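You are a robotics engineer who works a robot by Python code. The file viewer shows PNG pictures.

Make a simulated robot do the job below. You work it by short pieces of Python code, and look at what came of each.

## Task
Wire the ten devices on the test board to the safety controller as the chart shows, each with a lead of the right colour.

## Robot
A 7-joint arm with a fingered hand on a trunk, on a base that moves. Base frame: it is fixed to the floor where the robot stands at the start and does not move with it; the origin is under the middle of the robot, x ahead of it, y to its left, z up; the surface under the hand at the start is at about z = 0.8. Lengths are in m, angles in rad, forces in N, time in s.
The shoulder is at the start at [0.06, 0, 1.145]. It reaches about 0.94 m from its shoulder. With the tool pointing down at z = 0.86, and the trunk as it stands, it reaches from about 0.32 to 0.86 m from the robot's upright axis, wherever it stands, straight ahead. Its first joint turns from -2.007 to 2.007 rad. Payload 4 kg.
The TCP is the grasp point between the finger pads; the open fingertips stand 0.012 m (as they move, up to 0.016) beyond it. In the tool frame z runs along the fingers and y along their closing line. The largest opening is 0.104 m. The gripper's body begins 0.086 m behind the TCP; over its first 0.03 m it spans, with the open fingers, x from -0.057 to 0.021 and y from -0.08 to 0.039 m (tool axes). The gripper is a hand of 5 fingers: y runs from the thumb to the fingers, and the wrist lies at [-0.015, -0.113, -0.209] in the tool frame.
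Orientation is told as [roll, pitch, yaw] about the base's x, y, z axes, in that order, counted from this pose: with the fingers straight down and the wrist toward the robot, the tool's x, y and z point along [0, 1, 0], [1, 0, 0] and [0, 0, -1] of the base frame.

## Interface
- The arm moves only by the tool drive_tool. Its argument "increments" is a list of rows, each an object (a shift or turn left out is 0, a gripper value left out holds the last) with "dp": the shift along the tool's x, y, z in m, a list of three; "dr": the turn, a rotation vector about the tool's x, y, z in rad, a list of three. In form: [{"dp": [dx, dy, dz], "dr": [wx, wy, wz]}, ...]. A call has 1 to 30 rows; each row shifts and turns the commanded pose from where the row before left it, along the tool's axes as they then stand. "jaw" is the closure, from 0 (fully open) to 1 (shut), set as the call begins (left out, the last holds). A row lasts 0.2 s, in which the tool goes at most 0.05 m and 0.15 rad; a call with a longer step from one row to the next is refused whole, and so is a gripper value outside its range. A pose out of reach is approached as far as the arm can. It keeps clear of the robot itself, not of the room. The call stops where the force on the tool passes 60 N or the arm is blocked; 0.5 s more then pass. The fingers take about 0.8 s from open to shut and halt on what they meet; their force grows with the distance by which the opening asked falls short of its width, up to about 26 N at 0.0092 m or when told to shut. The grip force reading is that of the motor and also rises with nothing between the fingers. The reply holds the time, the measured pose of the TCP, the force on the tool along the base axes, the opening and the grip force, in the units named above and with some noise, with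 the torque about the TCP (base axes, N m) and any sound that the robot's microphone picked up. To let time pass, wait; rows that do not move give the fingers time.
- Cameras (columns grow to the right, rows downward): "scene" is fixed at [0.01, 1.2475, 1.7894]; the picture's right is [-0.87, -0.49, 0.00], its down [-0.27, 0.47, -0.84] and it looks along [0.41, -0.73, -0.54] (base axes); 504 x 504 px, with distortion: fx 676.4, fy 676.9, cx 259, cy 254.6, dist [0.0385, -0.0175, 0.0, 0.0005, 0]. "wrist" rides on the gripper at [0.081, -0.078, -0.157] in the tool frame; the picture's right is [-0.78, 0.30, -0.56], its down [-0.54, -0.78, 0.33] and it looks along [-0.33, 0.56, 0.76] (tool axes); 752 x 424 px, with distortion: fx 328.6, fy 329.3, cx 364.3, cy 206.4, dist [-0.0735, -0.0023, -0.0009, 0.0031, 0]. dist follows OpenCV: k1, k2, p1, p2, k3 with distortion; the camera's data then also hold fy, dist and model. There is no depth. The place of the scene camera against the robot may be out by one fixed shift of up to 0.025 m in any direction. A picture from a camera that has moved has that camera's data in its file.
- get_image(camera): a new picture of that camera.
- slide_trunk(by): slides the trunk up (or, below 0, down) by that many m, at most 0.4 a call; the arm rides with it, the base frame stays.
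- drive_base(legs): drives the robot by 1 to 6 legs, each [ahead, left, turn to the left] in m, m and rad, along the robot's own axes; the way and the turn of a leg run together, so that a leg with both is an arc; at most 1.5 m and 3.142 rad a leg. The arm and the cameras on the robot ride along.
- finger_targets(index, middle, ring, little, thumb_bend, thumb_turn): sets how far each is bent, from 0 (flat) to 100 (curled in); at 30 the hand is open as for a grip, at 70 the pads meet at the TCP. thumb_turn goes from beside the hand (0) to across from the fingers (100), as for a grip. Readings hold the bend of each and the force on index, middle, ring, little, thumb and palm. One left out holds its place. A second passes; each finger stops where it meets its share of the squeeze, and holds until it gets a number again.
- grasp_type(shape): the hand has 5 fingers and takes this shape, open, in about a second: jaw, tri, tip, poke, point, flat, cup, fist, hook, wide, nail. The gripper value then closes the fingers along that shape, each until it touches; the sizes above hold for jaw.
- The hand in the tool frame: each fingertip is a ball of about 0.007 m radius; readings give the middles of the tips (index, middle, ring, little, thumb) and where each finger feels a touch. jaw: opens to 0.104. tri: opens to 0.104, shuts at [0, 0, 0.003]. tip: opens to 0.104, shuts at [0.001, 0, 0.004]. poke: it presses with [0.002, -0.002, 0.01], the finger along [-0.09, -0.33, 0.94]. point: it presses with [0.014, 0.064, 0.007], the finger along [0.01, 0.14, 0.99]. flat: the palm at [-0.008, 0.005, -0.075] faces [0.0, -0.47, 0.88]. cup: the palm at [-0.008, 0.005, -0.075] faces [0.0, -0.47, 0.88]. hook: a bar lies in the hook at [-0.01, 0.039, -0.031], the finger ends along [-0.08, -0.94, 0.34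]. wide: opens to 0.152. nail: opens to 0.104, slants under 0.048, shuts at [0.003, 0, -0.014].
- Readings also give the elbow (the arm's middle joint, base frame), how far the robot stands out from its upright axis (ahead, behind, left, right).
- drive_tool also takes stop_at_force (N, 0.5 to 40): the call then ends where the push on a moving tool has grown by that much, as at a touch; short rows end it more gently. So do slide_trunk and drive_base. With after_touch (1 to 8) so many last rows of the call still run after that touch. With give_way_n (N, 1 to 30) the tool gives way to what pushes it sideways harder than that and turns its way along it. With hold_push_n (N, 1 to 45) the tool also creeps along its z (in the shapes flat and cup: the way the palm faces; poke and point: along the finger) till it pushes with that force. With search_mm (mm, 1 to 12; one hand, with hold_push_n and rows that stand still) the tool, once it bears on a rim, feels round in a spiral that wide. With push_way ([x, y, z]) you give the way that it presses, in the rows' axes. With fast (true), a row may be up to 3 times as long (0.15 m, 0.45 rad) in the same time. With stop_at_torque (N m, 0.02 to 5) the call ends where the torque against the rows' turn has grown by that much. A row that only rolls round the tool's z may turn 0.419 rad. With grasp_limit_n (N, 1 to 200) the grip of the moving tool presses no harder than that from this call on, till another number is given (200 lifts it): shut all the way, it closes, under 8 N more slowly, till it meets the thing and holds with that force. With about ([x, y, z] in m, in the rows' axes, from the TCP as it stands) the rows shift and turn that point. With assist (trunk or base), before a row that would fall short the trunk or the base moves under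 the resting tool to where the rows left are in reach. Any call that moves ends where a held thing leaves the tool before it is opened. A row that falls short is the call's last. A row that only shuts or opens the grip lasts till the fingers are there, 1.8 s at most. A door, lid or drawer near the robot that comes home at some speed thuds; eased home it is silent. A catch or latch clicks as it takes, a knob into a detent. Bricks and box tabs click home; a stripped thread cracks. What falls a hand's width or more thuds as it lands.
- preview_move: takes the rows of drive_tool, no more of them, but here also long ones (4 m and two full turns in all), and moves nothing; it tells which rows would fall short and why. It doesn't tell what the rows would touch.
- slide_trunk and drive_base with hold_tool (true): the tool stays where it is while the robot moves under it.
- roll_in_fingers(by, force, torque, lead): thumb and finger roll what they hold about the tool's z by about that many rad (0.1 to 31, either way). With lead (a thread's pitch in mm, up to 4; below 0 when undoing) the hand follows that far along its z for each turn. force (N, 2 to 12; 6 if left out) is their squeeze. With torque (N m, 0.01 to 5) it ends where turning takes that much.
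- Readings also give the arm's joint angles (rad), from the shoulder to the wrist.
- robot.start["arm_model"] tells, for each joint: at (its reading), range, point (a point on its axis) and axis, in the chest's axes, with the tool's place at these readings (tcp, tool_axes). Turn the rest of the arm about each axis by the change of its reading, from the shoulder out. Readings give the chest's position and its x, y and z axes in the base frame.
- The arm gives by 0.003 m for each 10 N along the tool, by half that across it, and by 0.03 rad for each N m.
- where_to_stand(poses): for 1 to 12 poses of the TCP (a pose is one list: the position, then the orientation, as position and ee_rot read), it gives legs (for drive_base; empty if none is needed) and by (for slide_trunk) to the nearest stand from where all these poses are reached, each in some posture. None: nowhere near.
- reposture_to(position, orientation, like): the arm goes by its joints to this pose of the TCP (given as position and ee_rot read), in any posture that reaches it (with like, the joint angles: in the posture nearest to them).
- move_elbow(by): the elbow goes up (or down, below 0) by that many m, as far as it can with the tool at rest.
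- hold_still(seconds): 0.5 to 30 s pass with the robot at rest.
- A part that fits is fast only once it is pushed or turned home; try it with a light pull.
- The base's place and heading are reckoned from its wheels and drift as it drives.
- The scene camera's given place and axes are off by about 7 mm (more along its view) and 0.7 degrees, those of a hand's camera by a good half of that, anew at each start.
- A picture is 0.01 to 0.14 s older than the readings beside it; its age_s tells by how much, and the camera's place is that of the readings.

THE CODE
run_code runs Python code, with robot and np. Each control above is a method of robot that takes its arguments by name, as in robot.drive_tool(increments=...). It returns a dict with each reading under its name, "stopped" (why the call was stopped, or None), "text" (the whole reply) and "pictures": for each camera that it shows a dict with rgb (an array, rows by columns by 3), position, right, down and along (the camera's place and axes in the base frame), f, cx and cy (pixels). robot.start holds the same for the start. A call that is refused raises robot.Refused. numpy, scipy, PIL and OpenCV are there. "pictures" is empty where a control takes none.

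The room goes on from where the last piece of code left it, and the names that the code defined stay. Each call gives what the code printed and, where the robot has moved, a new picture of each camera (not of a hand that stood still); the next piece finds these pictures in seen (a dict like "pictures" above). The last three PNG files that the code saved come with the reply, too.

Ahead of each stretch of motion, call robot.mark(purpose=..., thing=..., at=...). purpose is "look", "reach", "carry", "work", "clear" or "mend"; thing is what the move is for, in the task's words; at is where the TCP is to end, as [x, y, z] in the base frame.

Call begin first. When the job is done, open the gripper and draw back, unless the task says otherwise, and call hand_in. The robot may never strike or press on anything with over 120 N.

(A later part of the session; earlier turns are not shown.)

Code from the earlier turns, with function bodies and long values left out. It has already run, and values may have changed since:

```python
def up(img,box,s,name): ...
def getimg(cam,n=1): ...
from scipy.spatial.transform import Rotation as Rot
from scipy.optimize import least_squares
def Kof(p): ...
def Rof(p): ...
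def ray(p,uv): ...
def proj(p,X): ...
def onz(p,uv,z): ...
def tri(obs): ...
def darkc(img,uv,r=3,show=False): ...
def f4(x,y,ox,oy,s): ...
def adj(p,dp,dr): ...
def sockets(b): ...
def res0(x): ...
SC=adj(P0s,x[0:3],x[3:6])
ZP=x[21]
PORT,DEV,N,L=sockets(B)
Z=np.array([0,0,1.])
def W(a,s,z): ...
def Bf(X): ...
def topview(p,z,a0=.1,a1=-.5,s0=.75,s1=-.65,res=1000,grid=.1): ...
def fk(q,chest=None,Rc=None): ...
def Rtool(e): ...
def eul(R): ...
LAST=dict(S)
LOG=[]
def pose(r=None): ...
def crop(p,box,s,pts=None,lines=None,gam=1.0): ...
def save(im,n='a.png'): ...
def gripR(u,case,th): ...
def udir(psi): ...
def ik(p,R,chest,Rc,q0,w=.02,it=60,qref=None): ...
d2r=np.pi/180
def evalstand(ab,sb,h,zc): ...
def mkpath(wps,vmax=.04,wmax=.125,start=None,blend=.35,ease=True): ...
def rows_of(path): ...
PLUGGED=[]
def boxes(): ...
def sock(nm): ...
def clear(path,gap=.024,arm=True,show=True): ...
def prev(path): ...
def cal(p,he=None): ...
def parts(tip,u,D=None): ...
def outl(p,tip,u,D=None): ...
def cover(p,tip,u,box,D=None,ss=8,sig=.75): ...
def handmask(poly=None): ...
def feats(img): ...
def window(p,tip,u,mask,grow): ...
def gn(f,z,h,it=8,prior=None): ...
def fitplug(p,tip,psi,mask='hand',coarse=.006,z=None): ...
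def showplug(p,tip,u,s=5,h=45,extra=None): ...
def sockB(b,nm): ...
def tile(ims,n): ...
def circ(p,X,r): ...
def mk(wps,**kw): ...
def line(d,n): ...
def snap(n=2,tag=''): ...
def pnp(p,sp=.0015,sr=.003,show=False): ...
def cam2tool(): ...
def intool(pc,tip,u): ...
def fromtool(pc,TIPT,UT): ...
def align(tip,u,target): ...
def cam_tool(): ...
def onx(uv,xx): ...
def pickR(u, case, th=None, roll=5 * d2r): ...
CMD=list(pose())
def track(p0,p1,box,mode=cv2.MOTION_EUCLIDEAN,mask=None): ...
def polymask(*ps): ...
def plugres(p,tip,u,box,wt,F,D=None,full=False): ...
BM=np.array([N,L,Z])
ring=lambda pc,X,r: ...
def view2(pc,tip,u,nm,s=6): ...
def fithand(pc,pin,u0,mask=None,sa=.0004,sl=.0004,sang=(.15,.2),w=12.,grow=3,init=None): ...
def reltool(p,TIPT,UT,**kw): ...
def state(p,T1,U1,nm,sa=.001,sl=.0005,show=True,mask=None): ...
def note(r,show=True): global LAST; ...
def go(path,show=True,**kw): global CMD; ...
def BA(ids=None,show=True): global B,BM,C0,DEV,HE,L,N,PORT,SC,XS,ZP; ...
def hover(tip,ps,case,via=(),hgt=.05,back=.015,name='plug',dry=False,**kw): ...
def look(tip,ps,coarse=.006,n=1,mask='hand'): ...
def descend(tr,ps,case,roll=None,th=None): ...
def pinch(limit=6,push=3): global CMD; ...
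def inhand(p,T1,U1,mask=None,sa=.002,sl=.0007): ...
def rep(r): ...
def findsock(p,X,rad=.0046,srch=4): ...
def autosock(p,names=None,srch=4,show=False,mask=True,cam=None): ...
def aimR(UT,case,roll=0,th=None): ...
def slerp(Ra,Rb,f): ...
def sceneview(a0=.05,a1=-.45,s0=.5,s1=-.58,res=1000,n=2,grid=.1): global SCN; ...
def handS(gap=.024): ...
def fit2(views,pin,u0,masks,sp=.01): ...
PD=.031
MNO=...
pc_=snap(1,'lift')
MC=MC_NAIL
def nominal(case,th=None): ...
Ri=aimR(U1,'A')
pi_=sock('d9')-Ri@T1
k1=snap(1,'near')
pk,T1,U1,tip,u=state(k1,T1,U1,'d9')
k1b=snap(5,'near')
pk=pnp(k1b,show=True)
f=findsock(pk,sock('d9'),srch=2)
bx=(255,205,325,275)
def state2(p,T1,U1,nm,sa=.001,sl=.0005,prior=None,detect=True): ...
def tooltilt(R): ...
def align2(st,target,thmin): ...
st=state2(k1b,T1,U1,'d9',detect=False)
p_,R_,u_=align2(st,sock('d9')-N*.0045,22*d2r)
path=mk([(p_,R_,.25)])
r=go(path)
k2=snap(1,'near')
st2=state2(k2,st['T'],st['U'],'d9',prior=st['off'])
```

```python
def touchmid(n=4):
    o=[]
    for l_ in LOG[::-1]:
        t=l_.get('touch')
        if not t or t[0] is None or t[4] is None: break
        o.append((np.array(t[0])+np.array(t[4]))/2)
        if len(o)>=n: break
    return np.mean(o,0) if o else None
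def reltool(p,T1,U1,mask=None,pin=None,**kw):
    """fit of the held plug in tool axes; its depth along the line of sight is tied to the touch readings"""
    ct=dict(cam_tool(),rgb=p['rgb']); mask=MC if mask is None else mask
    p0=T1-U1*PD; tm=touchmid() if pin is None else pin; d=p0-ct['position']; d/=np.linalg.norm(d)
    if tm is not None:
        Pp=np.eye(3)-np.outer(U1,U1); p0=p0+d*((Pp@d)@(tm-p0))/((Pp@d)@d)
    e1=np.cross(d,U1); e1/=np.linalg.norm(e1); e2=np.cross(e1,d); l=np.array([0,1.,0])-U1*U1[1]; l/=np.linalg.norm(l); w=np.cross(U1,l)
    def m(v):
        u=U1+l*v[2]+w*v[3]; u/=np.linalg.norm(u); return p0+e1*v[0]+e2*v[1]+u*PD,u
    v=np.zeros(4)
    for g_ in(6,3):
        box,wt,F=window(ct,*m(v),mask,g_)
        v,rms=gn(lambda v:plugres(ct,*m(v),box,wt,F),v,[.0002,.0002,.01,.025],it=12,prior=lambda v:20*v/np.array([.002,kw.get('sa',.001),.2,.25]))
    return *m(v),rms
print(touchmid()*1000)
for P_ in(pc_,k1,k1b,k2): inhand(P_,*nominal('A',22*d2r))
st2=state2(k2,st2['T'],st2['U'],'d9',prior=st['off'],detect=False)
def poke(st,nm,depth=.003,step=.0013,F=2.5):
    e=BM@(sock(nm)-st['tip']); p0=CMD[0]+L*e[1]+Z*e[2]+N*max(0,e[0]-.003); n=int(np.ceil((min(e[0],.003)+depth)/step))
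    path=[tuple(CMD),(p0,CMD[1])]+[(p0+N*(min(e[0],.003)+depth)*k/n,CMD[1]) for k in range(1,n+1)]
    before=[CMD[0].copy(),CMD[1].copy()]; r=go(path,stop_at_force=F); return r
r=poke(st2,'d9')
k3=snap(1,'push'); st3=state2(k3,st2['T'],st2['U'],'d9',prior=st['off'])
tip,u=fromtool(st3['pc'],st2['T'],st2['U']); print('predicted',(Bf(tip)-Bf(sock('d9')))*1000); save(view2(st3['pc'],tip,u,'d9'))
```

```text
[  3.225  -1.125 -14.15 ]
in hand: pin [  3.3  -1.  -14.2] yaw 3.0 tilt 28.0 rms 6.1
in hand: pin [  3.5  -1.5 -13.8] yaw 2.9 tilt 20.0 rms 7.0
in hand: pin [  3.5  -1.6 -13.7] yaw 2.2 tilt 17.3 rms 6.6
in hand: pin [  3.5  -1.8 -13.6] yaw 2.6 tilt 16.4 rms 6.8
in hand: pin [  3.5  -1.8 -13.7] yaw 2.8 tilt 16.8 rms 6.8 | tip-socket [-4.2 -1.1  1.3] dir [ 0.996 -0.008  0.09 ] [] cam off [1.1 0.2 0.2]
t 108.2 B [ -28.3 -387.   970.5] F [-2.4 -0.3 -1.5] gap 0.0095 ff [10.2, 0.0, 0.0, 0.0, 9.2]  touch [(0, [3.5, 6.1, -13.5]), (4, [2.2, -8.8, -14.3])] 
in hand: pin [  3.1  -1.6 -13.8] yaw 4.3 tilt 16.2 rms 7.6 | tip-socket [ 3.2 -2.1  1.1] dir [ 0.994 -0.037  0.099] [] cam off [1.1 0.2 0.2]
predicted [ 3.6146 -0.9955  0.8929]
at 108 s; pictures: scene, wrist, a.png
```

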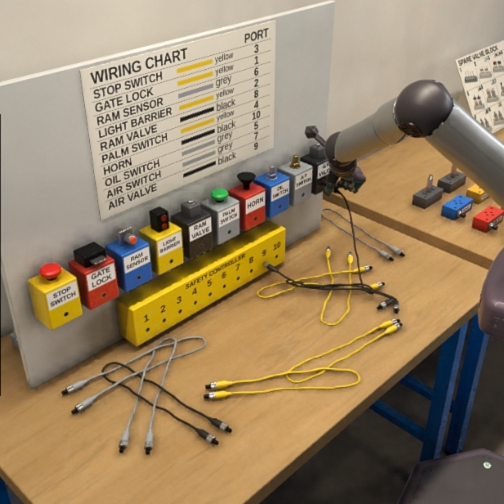

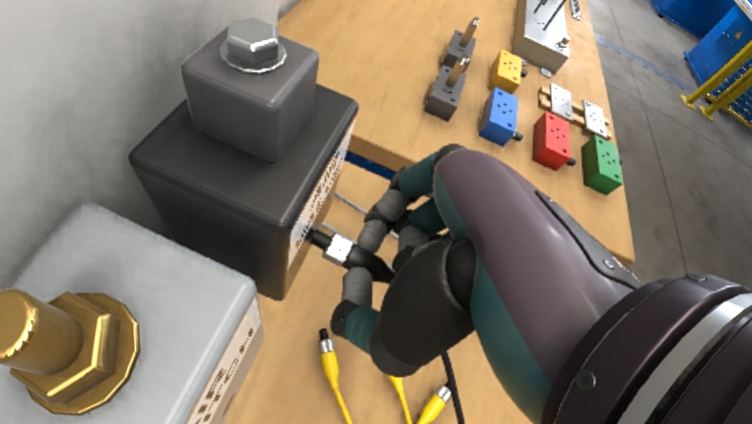

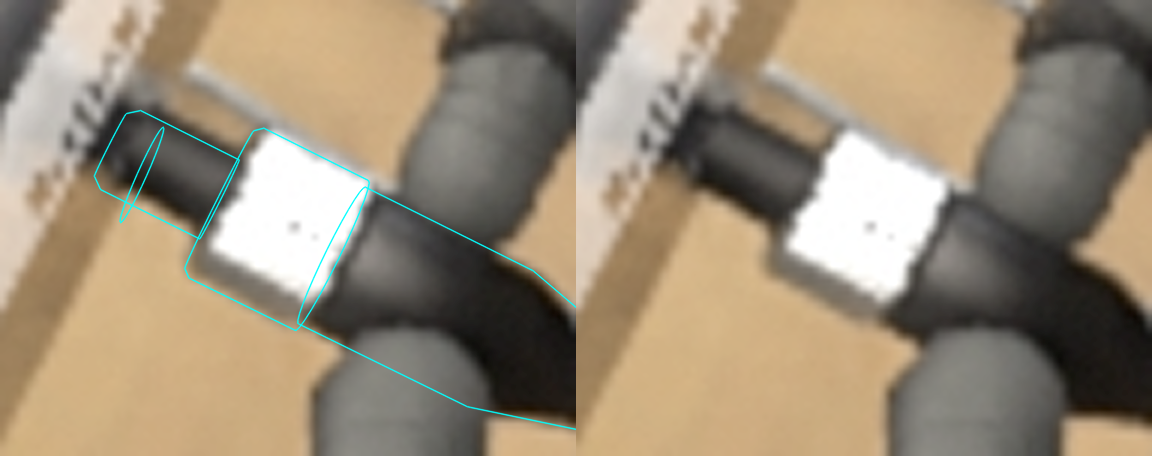

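```python
r=go(line(Z*.002+N*.004,4),stop_at_force=7.,grasp_limit_n=14)
if not r['stopped'] and r['ft_force']@N>-8.5:
    r=go(line(N*.0075,6),stop_at_force=9.)
k4=snap(1,'push'); pc=adj(cal(k4),*st['off']); save(view2(pc,sock('d9')+N*.0108,N,'d9'))
```

```text
t 109.4 B [ -25.7 -388.5  971.8] F [-4.1 -2.1 -0.4] gap 0.0094 ff [12.2, 0.1, 0.0, 0.0, 10.0]  touch [(0, [6.5, 6.5, -10.8]), (4, [2.2, -7.9, -13.9])] 
t 111.4 B [ -23.4 -389.2  970.5] F [-6.1 -0.5  0.4] gap 0.0092 ff [13.2, 0.1, 0.1, 0.0, 12.1]  touch [(0, [7.1, 5.9, -10.7]), (4, [2.1, -8.5, -14.1])] STOP stopped in row 6: the force on the tool changed by as much as was aske
   off by [-7.4 -1.7 -0.1] mm 0.016 rad q [-0.415, 0.937, -0.845, 1.592, -0.089, 0.55, 1.911]
at 111 s; pictures: scene, wrist, a.png
```

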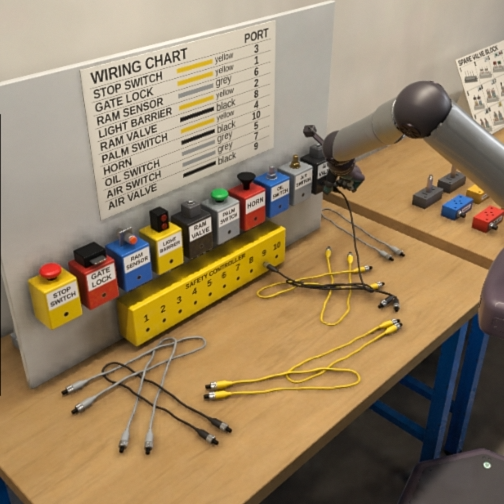

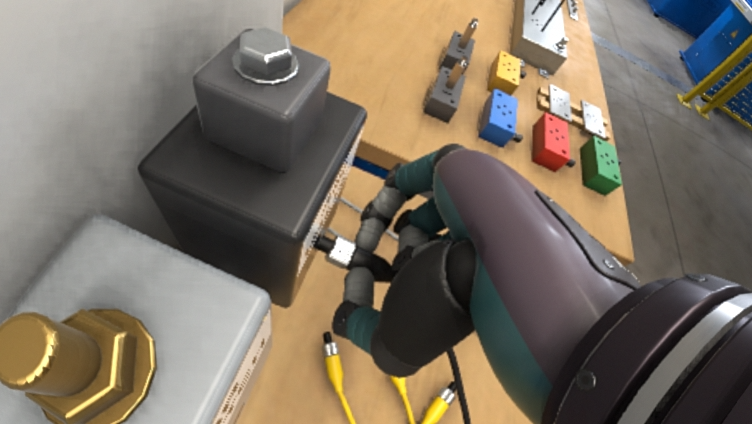

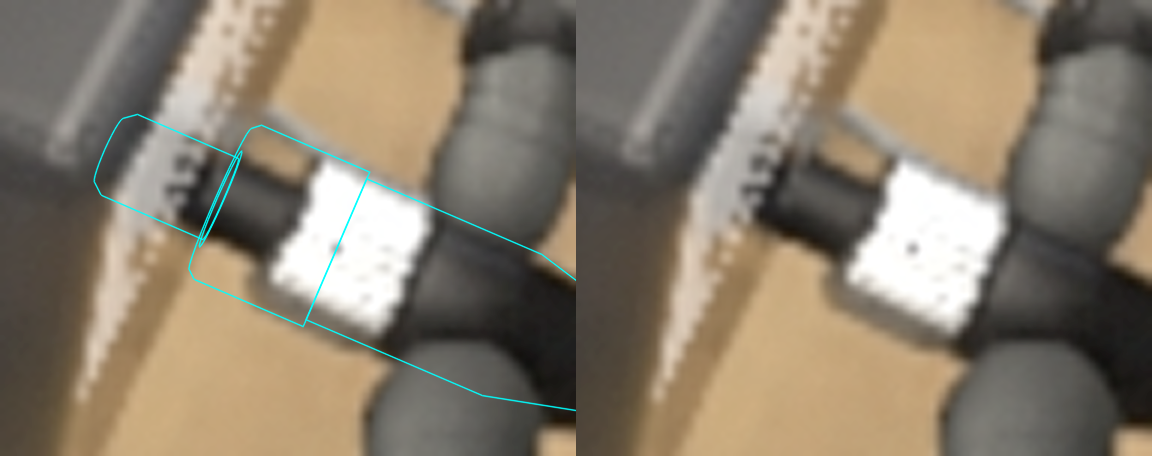

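```python
k5=snap(3,'push'); pc=adj(cal(k5),*st['off']); print(LAST['fingertips'][0],LAST['fingertips'][4])
def fithole(pc,nm,depth,mask=None,sl=.0005):
    """plug whose axis passes near the hole's mouth; the part inside is masked out"""
    X=sock(nm); mask=(MC if mask is None else mask).copy()
    q=proj(pc,np.array([X+L*.03-N*.0008,X-L*.03-N*.0008,X+N*.03])); d=q[1]-q[0]; nrm=np.array([-d[1],d[0]]); nrm/=np.linalg.norm(nrm); nrm*=np.sign((q[2]-q[0])@nrm)
    yy,xx=np.mgrid[:424,:752]; mask|=((xx-q[0][0])*nrm[0]+(yy-q[0][1])*nrm[1])>-3
    def m(v):
        u=N+L*v[3]+Z*v[4]; u/=np.linalg.norm(u); return X+L*v[1]+Z*v[2]+u*v[0],u
    v=np.array([depth,0,0,0,0.])
    for g_ in(7,3):
        box,wt,F=window(pc,*m(v),mask,g_)
        v,rms=gn(lambda v:plugres(pc,*m(v),box,wt,F),v,[.0002,.0002,.0002,.01,.025],it=12,prior=lambda v:20*np.r_[v[1]/sl,v[2]/.0001,v[3]/.3,v[4]/.3])
    print('depth %.1f  side %.1f  yaw %.1f pitch %.1f rms %.1f'%(v[0]*1000,v[1]*1000,v[3]/d2r,v[4]/d2r,rms)); return *m(v),v
tip,u,v=fithole(pc,'d9',.0035)
c9=Bf(sock('d9')); E=[[W(0,c9[1]+sg*.033,z) for sg,z in((1,.963),(1,1.052),(-1,1.052),(-1,.963),(1,.963))]]
pinw=k5['tcp']+k5['Rt']@touchmid(2)+st['off'][0]; print('pinch-socket',(Bf(pinw)-c9)*1000)
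save(np.concatenate([crop(pc,(270,150,400,310),4,None,[proj(pc,np.array(e_)) for e_ in E]+outl(pc,tip,u),.7),crop(pc,(305,215,385,295),8,None,outl(pc,tip,u),.6)],1))
```

```text
[0.0051, 0.0113, -0.0137] [0.0019, -0.0125, -0.0165]
depth 4.3  side -0.3  yaw -1.3 pitch 0.7 rms 6.4
pinch-socket [-22.43    -1.0912  -2.8862]
at 111 s; pictures: a.png
```

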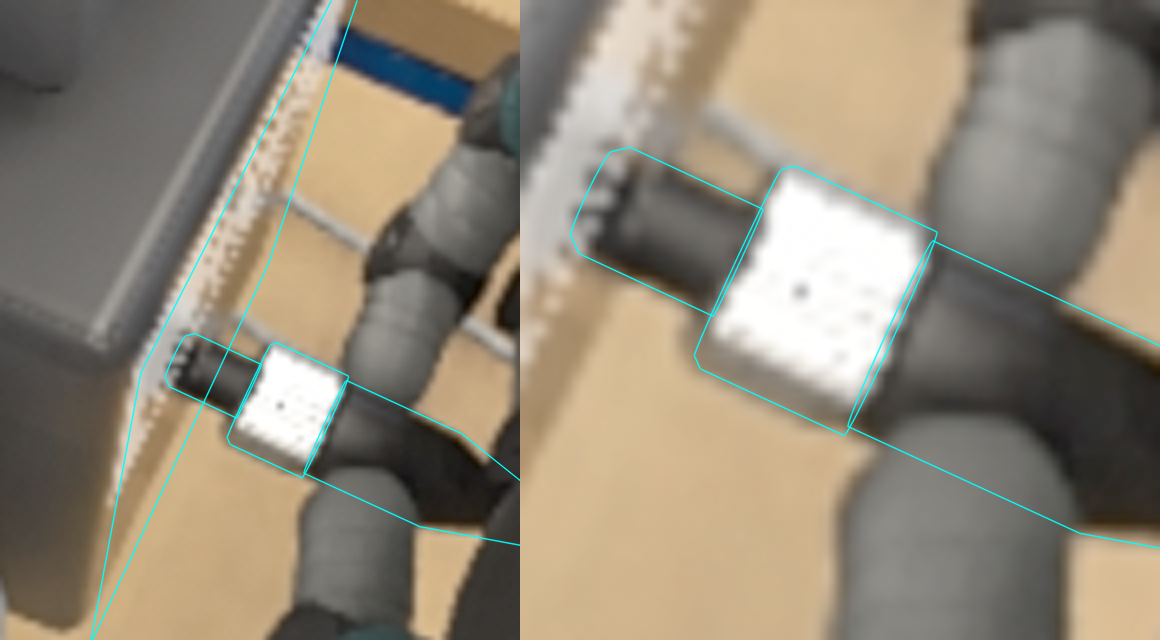

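```python
def pushrows(ds,F,**kw):
    global CMD
    R=CMD[1]; r=note(robot.drive_tool(increments=[{'dp':[float(v) for v in R.T@d]} for d in ds],hold_push_n=F,push_way=[float(v) for v in R.T@N],**kw)); CMD=list(pose()); return r
r=pushrows([Z*.001]*3+[Z*0]*2,7.)
k5=snap(1,'push'); pc=adj(cal(k5),*st['off']); tip,u,v=fithole(pc,'d9',.005); save(view2(pc,tip,u,'d9'))
```

```text
t 113.0 B [ -24.1 -388.8  972.3] F [-5.9 -1.7 -2.8] gap 0.009 ff [15.1, 0.1, 0.0, 0.0, 10.8]  touch [(0, [10.4, 6.2, -9.2]), (4, [4.7, -9.0, -14.1])] 
depth 5.6  side -1.3  yaw 0.8 pitch 0.7 rms 7.0
at 113 s; pictures: scene, wrist, a.png
```

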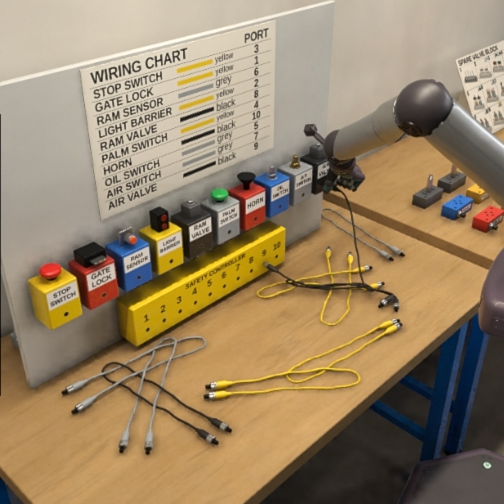

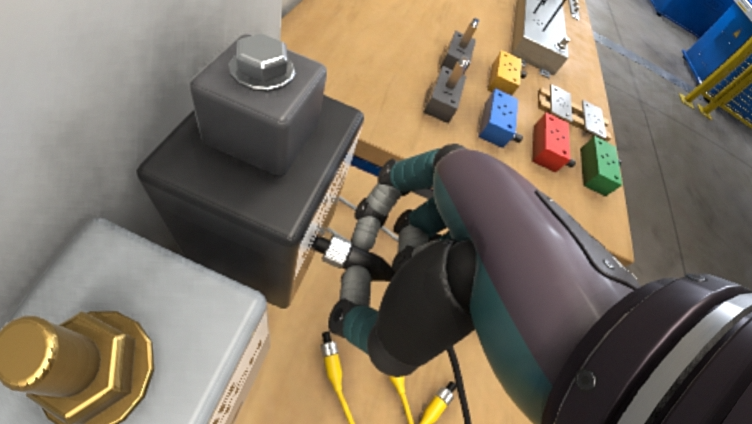

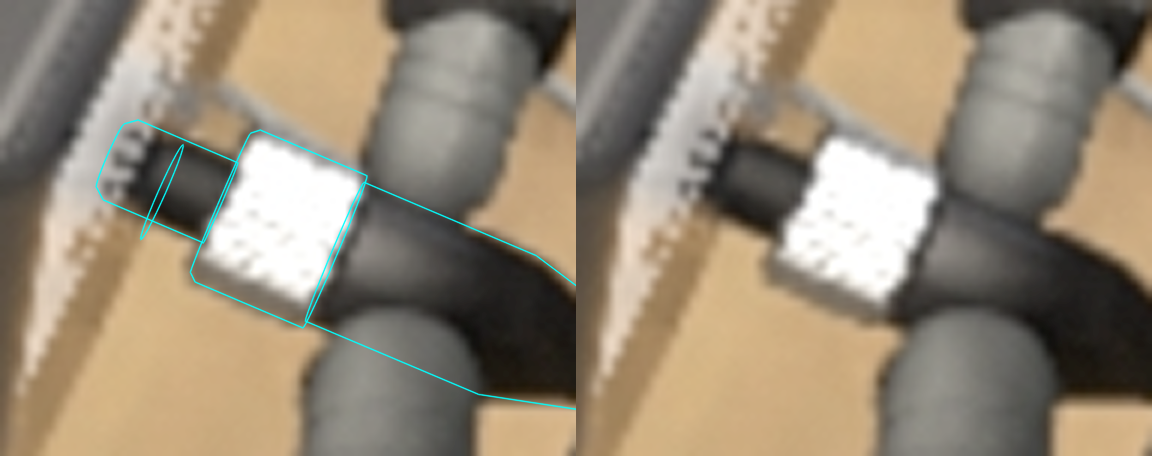

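```python
for l_ in LOG[-5:]:
    F=np.array(l_['ft_force']); M=np.array(l_['moment']); p_,R_=pose(l_); r0=np.cross(F,M)/(F@F+1e-9)
    print(l_['t'],'F',(BM@F).round(1),'M',(BM@M).round(2),'line pt (board, from TCP)',(BM@r0*1000).round(0),'tool',(R_.T@r0*1000).round(0),l_['fingertips'][0],l_['fingertips'][4],l_['finger forces'])
sc=dict(SC,rgb=getimg('scene',4)['rgb']); p_,R_=pose(); H=handS(.012)
save(crop(sc,(285,105,385,205),9,proj(sc,H[-5:,:3]@R_.T+p_),None,.6))
```

```text
106.7 F [-0.6  0.2  0.2] M [ 0.02 -0.07 -0.01] line pt (board, from TCP) [31. -5. 92.] tool [ 63.   7. -74.] [0.0045, 0.011, -0.0143] [0.003, -0.014, -0.0146] [9.6, 0.0, 0.1, 0.0, 9.4, 0.0]
108.2 F [-2.4 -0.3 -1.5] M [ 0.01 -0.03 -0.01] line pt (board, from TCP) [-5. -4.  9.] tool [ -1.   4. -10.] [0.0045, 0.011, -0.0143] [0.003, -0.014, -0.0146] [10.2, 0.0, 0.0, 0.0, 9.2, 0.0]
109.4 F [-4.1 -2.1 -0.4] M [ 0.03 -0.1  -0.08] line pt (board, from TCP) [  6. -16.  21.] tool [ 13.  16. -17.] [0.0051, 0.0113, -0.0137] [0.0033, -0.0126, -0.0147] [12.2, 0.1, 0.0, 0.0, 10.0, 0.0]
111.4 F [-6.1 -0.5  0.4] M [-0.  -0.1  0. ] line pt (board, from TCP) [ 1. -0. 17.] tool [  7.   0. -15.] [0.0051, 0.0113, -0.0137] [0.0019, -0.0125, -0.0165] [13.2, 0.1, 0.1, 0.0, 12.1, 0.0]
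113.0 F [-7.3 -2.3 -4.2] M [-0.03 -0.04 -0.08] line pt (board, from TCP) [ 0. -6.  3.] tool [ 1.  6. -3.] [0.0066, 0.0111, -0.0127] [0.0035, -0.0143, -0.0153] [15.1, 0.1, 0.0, 0.0, 10.8, 0.0]
at 113 s; pictures: a.png
```

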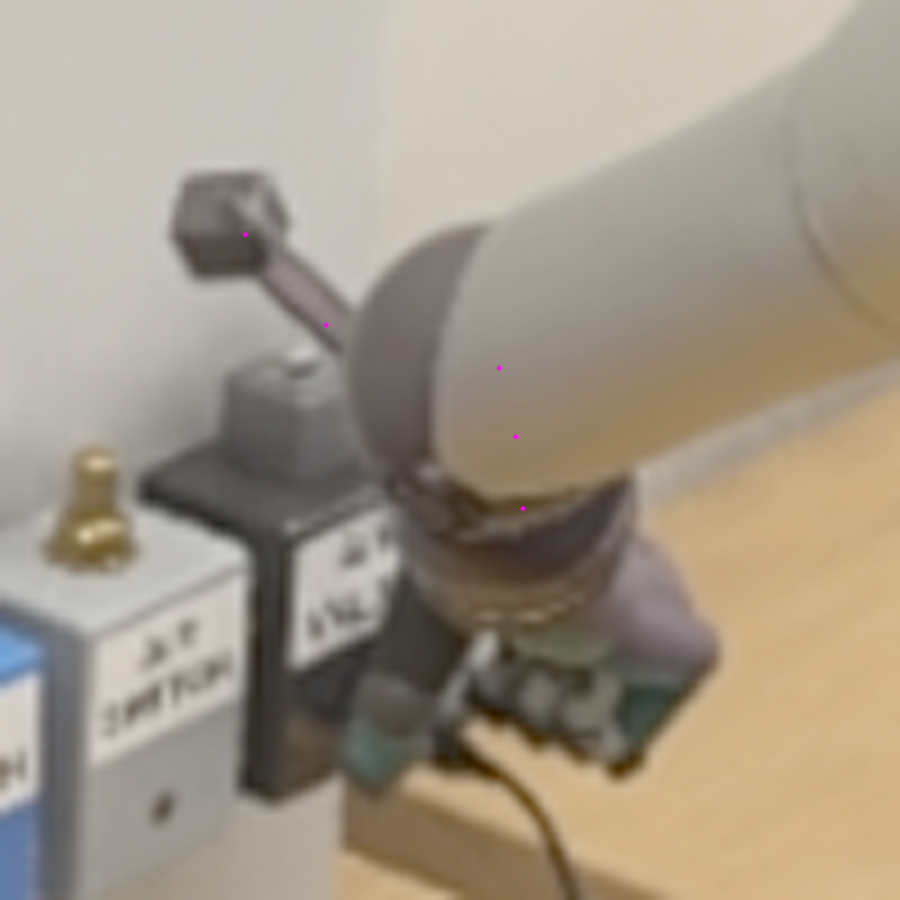

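```python
r=pushrows([-Z*.0007-L*.0005]*2+[Z*0]*5,12.); rep(r)
k5=snap(1,'push'); pc=adj(cal(k5),*st['off']); tip,u,v=fithole(pc,'d9',.008); save(view2(pc,tip,u,'d9'))
```

```text
t 114.7 B [ -20.4 -390.5  972.4] F [-8.3 -2.2 -0.6] gap 0.0094 ff [15.9, 0.0, 0.1, 0.1, 14.7]  touch [(0, [12.4, 6.1, -7.7]), (4, [5.1, -7.8, -12.2])] 
      tips [  9.6  10.8 -13.5   2.5 -12.9 -16. ]
depth 7.3  side -1.2  yaw 3.6 pitch -1.0 rms 6.6
at 115 s; pictures: scene, wrist, a.png
```

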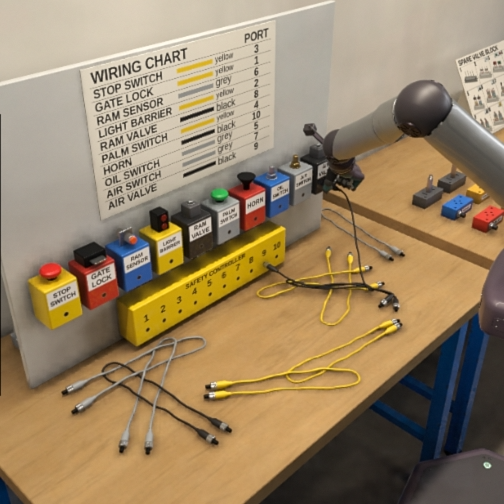

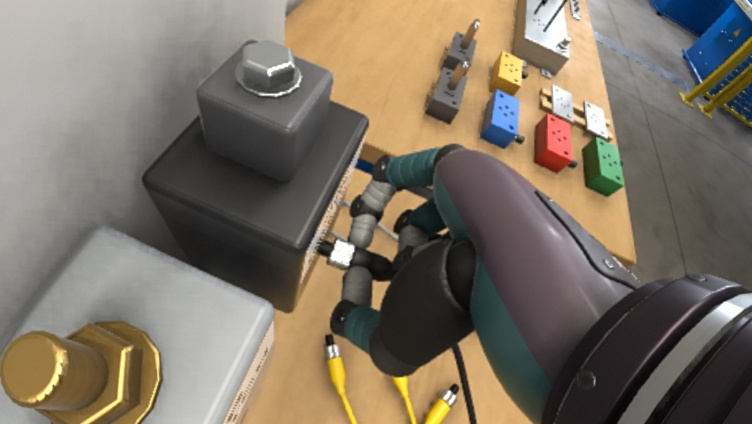

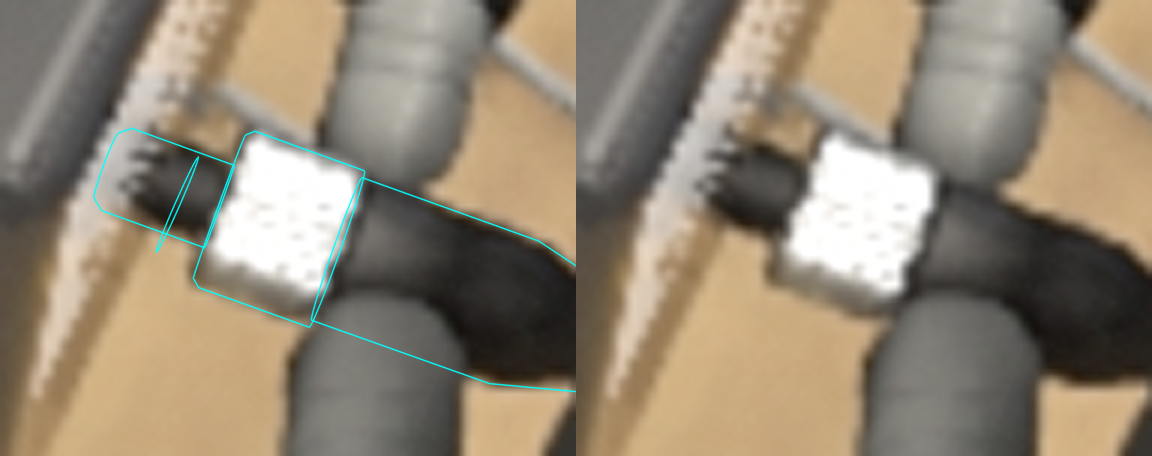

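```python
r=go(line(-N*.003,1)); r=go(line(np.zeros(3),1),jaw=.80); rep(r)
PINN=np.array([.003,-.001,-.0141])
R_=gripR(N,'A',23*d2r); p_=sock('d9')-N*.027-R_@PINN-st['off'][0]
r=go(mk([(p_,R_,.15)],ease=False))
k5=snap(1,'push'); pc=adj(cal(k5),*st['off']); tip,u,v=fithole(pc,'d9',.006,mask=MNO); print('pinch-socket',(Bf(k5['tcp']+k5['Rt']@PINN+st['off'][0])-c9)*1000); save(view2(pc,tip,u,'d9'))
```

```text
t 115.1 B [ -20.6 -390.3  972.5] F [-5.1 -2.8 -1.8] gap 0.0093 ff [15.6, 0.0, 0.1, 0.0, 13.2]  touch [(0, [12.0, 5.5, -7.2]), (4, [4.0, -8.1, -13.9])] 
   off by [2.8 0.1 0.1] mm 0.002 rad q [-0.41, 0.932, -0.843, 1.588, -0.087, 0.546, 1.902]
t 117.5 B [ -21.9 -388.6  971.8] F [-1.1 -0.2 -0.4] gap 0.021 ff [0.0, 0.0, 0.0, 0.0, 0.0]  
      tips [  3.3  17.7 -14.5   3.3 -18.2 -15.2]
t 118.3 B [ -21.4 -384.5  973.3] F [0. 0. 0.] gap 0.0211 ff [0.0, 0.0, 0.1, 0.0, 0.0]  
   off by [3.7 2.5 1.6] mm 0.013 rad q [-0.445, 0.948, -0.869, 1.597, -0.08, 0.548, 1.951]
depth 6.9  side -1.6  yaw -1.0 pitch 1.9 rms 6.4
pinch-socket [-22.7355   2.3376   1.5519]
at 118 s; pictures: scene, wrist, a.png
```

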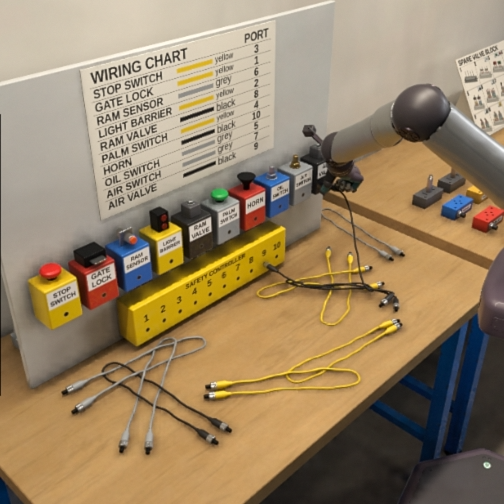

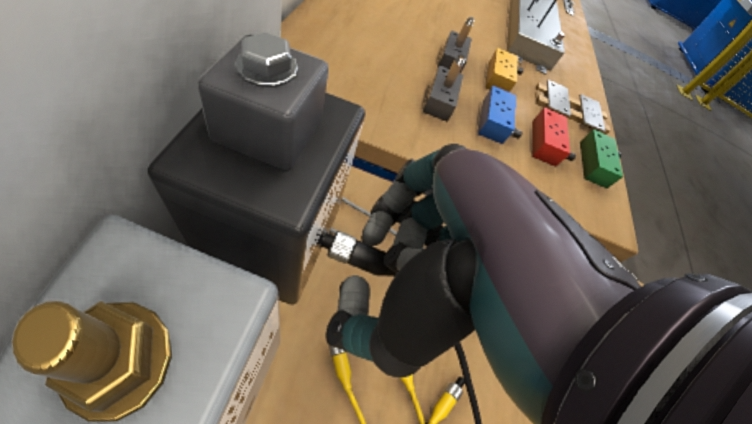

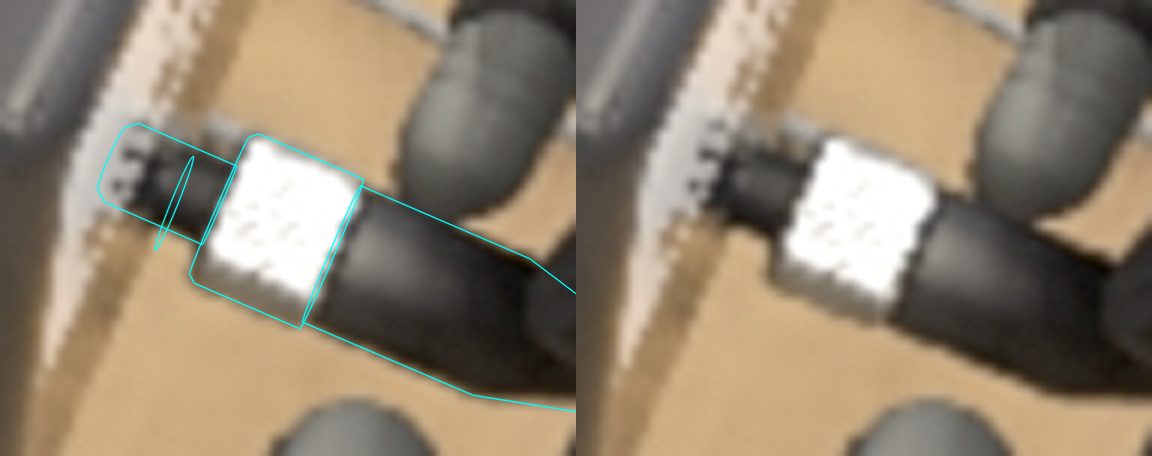

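```python
CMD=list(pose())
r=go(line(-N*.0035-L*.0038-Z*.0015,1)); r=go(line(np.zeros(3),1),jaw=1,grasp_limit_n=10); rep(r)
k5=snap(1,'push'); i1=view2(adj(cal(k5),*st['off']),sock('d9')+N*.0108,N,'d9',4)
r=go(line(N*.010,8),stop_at_force=12.); rep(r)
k5=snap(1,'push'); pc=adj(cal(k5),*st['off']); save(np.concatenate([i1,view2(pc,sock('d9')+N*.0108,N,'d9',4)],0))
```

```text
t 119.3 B [ -24.6 -388.5  970.3] F [-0.4 -0.   0.2] gap 0.0211 ff [0.0, 0.0, 0.1, 0.0, 0.0]  
t 120.8 B [ -24.9 -388.5  970.4] F [0.  0.  0.3] gap 0.0104 ff [8.3, 0.0, 0.0, 0.0, 8.5]  touch [(0, [3.3, 7.0, -13.5]), (4, [2.8, -8.4, -13.9])] 
      tips [  2.6  10.9 -13.2   2.7 -13.  -15.5]
t 122.9 B [ -20.1 -388.4  969. ] F [-10.3   1.   -0.2] gap 0.0105 ff [9.0, 0.1, 0.0, 0.1, 10.4]  touch [(0, [4.2, 7.2, -13.7]), (4, [1.0, -7.4, -16.7])] 
   off by [-5.2 -0.1 -2.8] mm 0.003 rad q [-0.431, 0.96, -0.866, 1.585, -0.077, 0.548, 1.948]
      tips [  2.6  10.9 -13.2   1.3 -13.  -15.7]
at 123 s; pictures: scene, wrist, a.png
```

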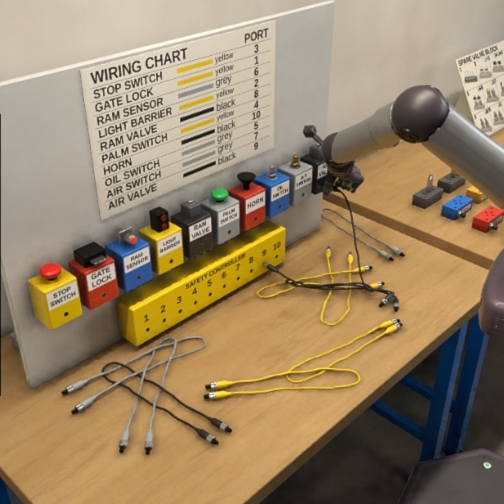

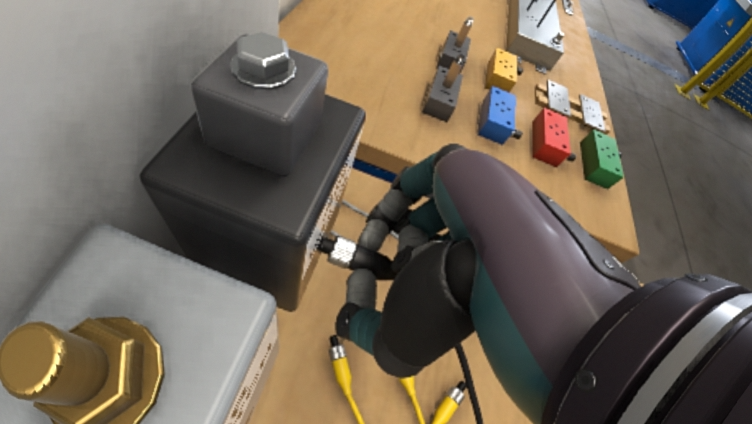

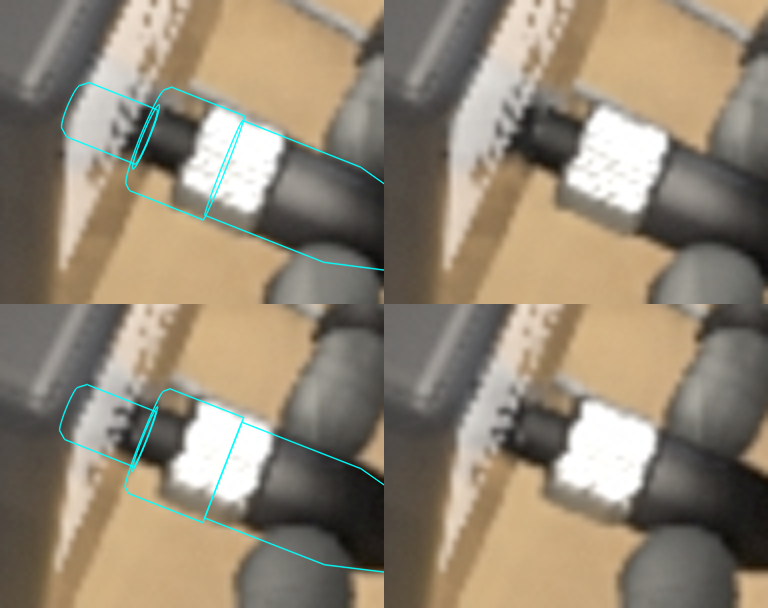

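```python
r=go(line(N*.005+Z*.0015,5),stop_at_force=9.,grasp_limit_n=12); rep(r)
k5=snap(1,'push'); pc=adj(cal(k5),*st['off']); save(view2(pc,sock('d9')+N*.0108,N,'d9',5))
```

```text
t 124.3 B [ -17.7 -389.3  971. ] F [-13.1   1.3   0.5] gap 0.0099 ff [10.7, 0.0, 0.0, 0.0, 11.9]  touch [(0, [3.9, 7.4, -14.0]), (4, [1.9, -8.1, -15.0])] 
   off by [-7.8 -1.  -2.3] mm 0.003 rad q [-0.421, 0.965, -0.862, 1.566, -0.073, 0.557, 1.943]
      tips [  4.4  11.2 -13.6   1.7 -14.  -15.3]
at 124 s; pictures: scene, wrist, a.png
```

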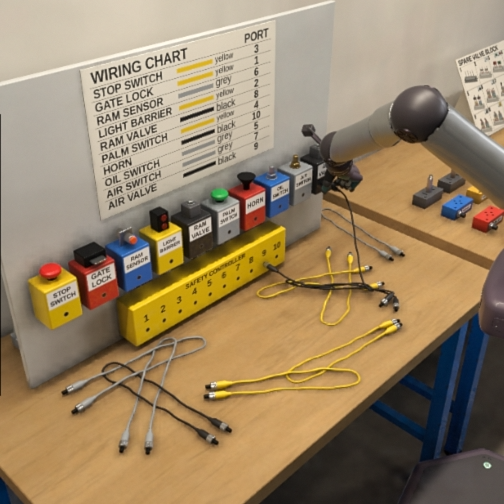

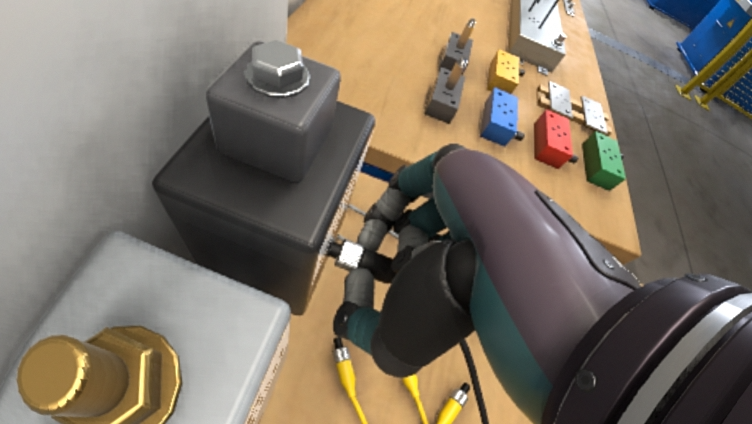

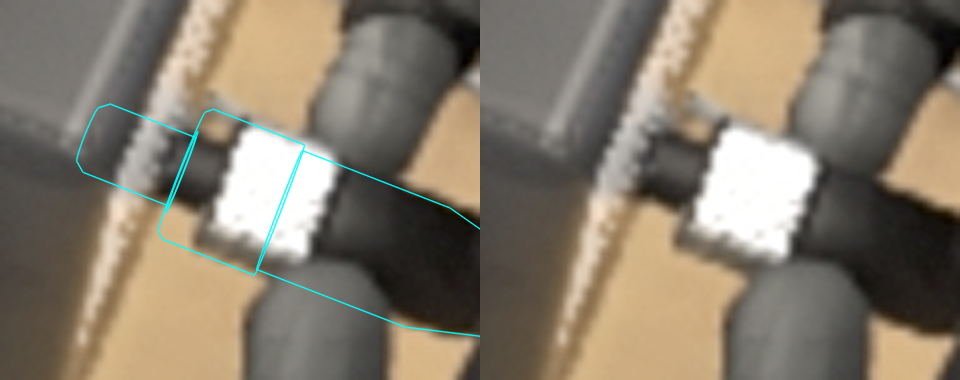

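```python
r=go(line(N*.003,5),stop_at_force=10.,grasp_limit_n=18); rep(r)
k5=snap(1,'push'); pc=adj(cal(k5),*st['off']); save(view2(pc,sock('d9')+N*.0108,N,'d9',5))
```

```text
t 125.6 B [ -15.3 -388.   970.9] F [-17.1   1.8   0.9] gap 0.01 ff [15.9, 0.0, 0.1, 0.0, 18.4]  touch [(0, [4.5, 6.6, -13.9]), (4, [2.0, -7.9, -15.9])] 
   off by [-8.4  0.2 -2.4] mm 0.004 rad q [-0.417, 0.97, -0.859, 1.557, -0.072, 0.562, 1.943]
      tips [  4.4  11.2 -13.6   2.1 -12.9 -16.7]
at 126 s; pictures: scene, wrist, a.png
```

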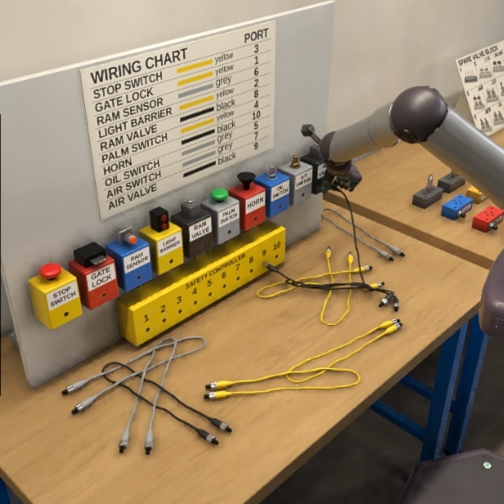

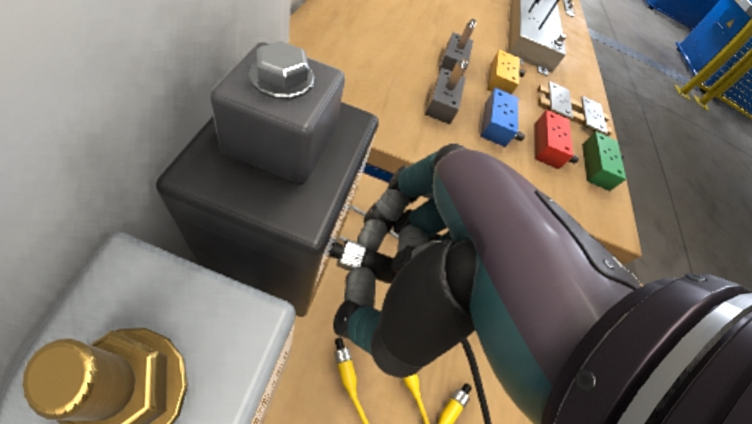

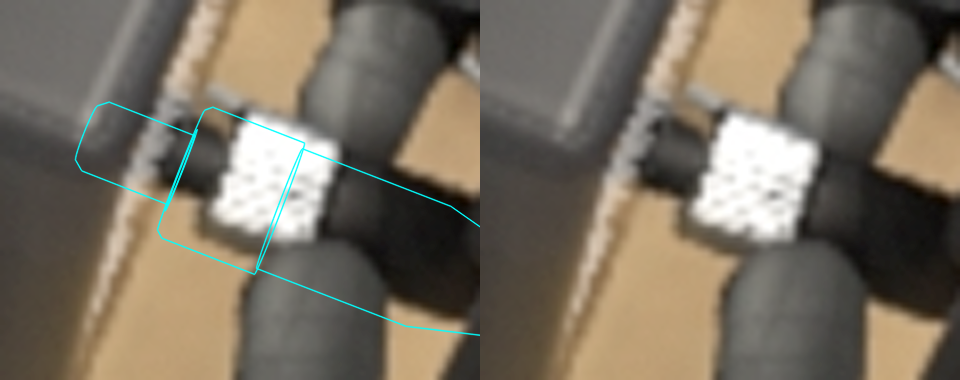

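```python
c_=CMD[0].copy()
for dl,dz in [(.0015,.001),(.003,.001),(.0015,.003),(0,.002)]:
    r=go([tuple(CMD),(c_+L*dl+Z*dz,CMD[1]),(c_+L*dl+Z*dz,CMD[1]),(c_+L*dl+Z*dz,CMD[1])]); print('     M',(BM@np.array(r['moment'])).round(2))
    if 'snap' in r['text'] or BM[0]@np.array(r['ft_force'])>-10: break
k5=snap(1,'push'); pc=adj(cal(k5),*st['off']); save(view2(pc,sock('d9')+N*.0108,N,'d9',5))
```

```text
t 126.5 B [ -11.9 -387.4  971.7] F [-14.1   0.8  -0.5] gap 0.0094 ff [15.4, 0.0, 0.1, 0.1, 16.1]  touch [(0, [4.0, 6.6, -14.3]), (4, [4.1, -7.6, -16.1])] 
   > heard: snap
   off by [-4.9 -0.7 -2.6] mm 0.002 rad q [-0.415, 0.97, -0.859, 1.548, -0.072, 0.567, 1.941]
     M [ 0.03 -0.18 -0.01]
at 127 s; pictures: scene, wrist, a.png
```

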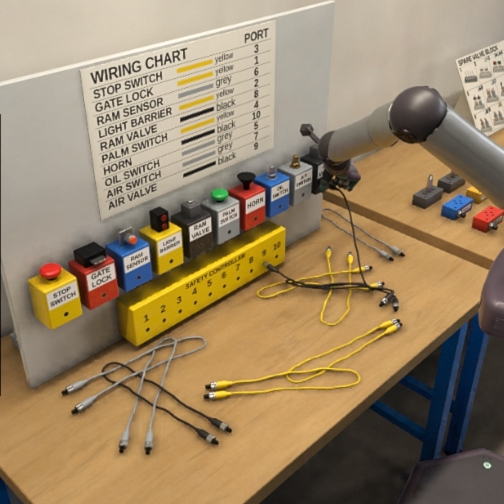

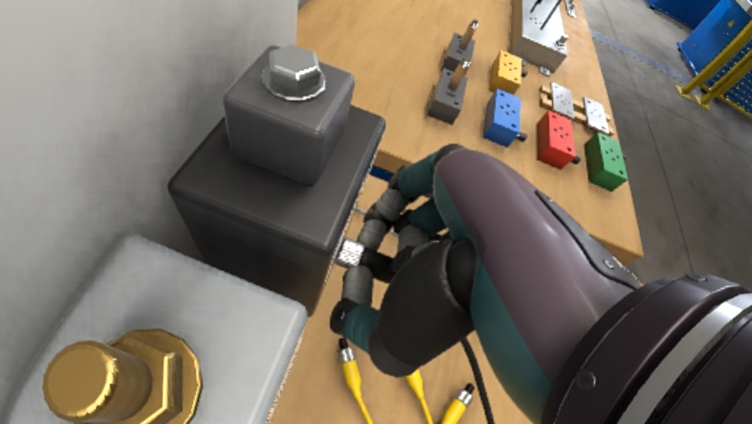

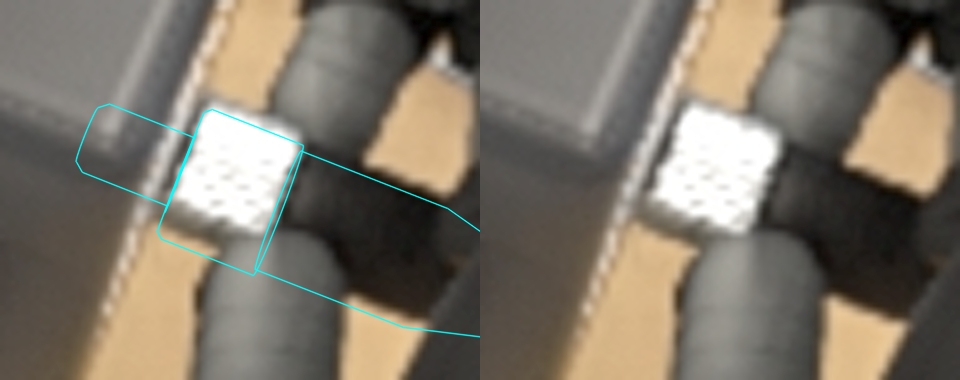

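```python
def release(nm,thing,back=.005):
    global CMD
    robot.mark(purpose='clear',thing=thing,at=[float(v) for v in pose()[0]-N*.03+Z*.03])
    p_,R_=pose(); go([tuple(CMD),(p_-N*.001,CMD[1])],show=False)
    r=go(line(np.zeros(3),1),jaw=.76); 
    if nm not in PLUGGED: PLUGGED.append(nm)
    return r
release('d9','black plug in the AIR VALVE'); print((Bf(CMD[0])-Bf(pose()[0]))*1000)
TH=28*d2r; PD=.035; PIN=np.array([.003,-.001,-.0141])
Rp=gripR(N,'A',30*d2r); pp=sock('p9')-N*(PD-.007)-Rp@PIN
path=mk([(CMD[0]+Z*.022-N*.012,CMD[1],.4),(CMD[0]+Z*.025-N*.04+L*.06,CMD[1],.8),(pp+Z*.045-N*.022,Rp,.8)]); clear(path)
robot.mark(purpose='mend',thing='black plug in port 9',at=[float(v) for v in pp])
r=go(path); p=snap(1,'hover'); autosock(p,show=True); pc=pnp(p,show=True); tip,u,v=fithole(pc,'p9',.007,mask=MNO); save(view2(pc,tip,u,'p9'))
```

```text
t 128.9 B [ -15.3 -386.7  972.3] F [-0.9  0.2  2.2] gap 0.0259 ff [0.0, 5.4, 0.0, 0.0, 0.0]  touch [(1, [-9.3, 1.7, -24.8])] 
[ 2.4036 -0.7651 -0.6   ]
rows 13 near(d,row,sphere/52): {'dev': (0.009, 0, 0), 'knobs': (0.029, 0, 13), 'd9': (-0.008, 0, 20)} ik 0.0 q [-0.69  1.15 -0.6   1.41 -0.39  0.76  2.7 ]
t 132.0 B [ -48.2 -159.7  875.3] F [ 0.1 -0.8  0. ] gap 0.0258 ff [0.0, 0.0, 0.0, 0.0, 0.1]  
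   off by [-2.6  1.4 -1. ] mm 0.006 rad q [-0.848, 1.271, -0.873, 1.422, 0.044, 0.721, 2.426]
hover p7 [ 0.2 -0. ] q0.99 s0.99| p8 [ 0.1 -0. ] q0.99 s0.98| p10 [-0.1  0.1] q0.98 s1.01| 
pnp 3 shift [0.01 0.17 0.24] turn [-0.3  0.  -1. ] rms px 0.02
depth 8.3  side -0.1  yaw 0.2 pitch 4.4 rms 5.2
at 132 s; pictures: scene, wrist, a.png
```

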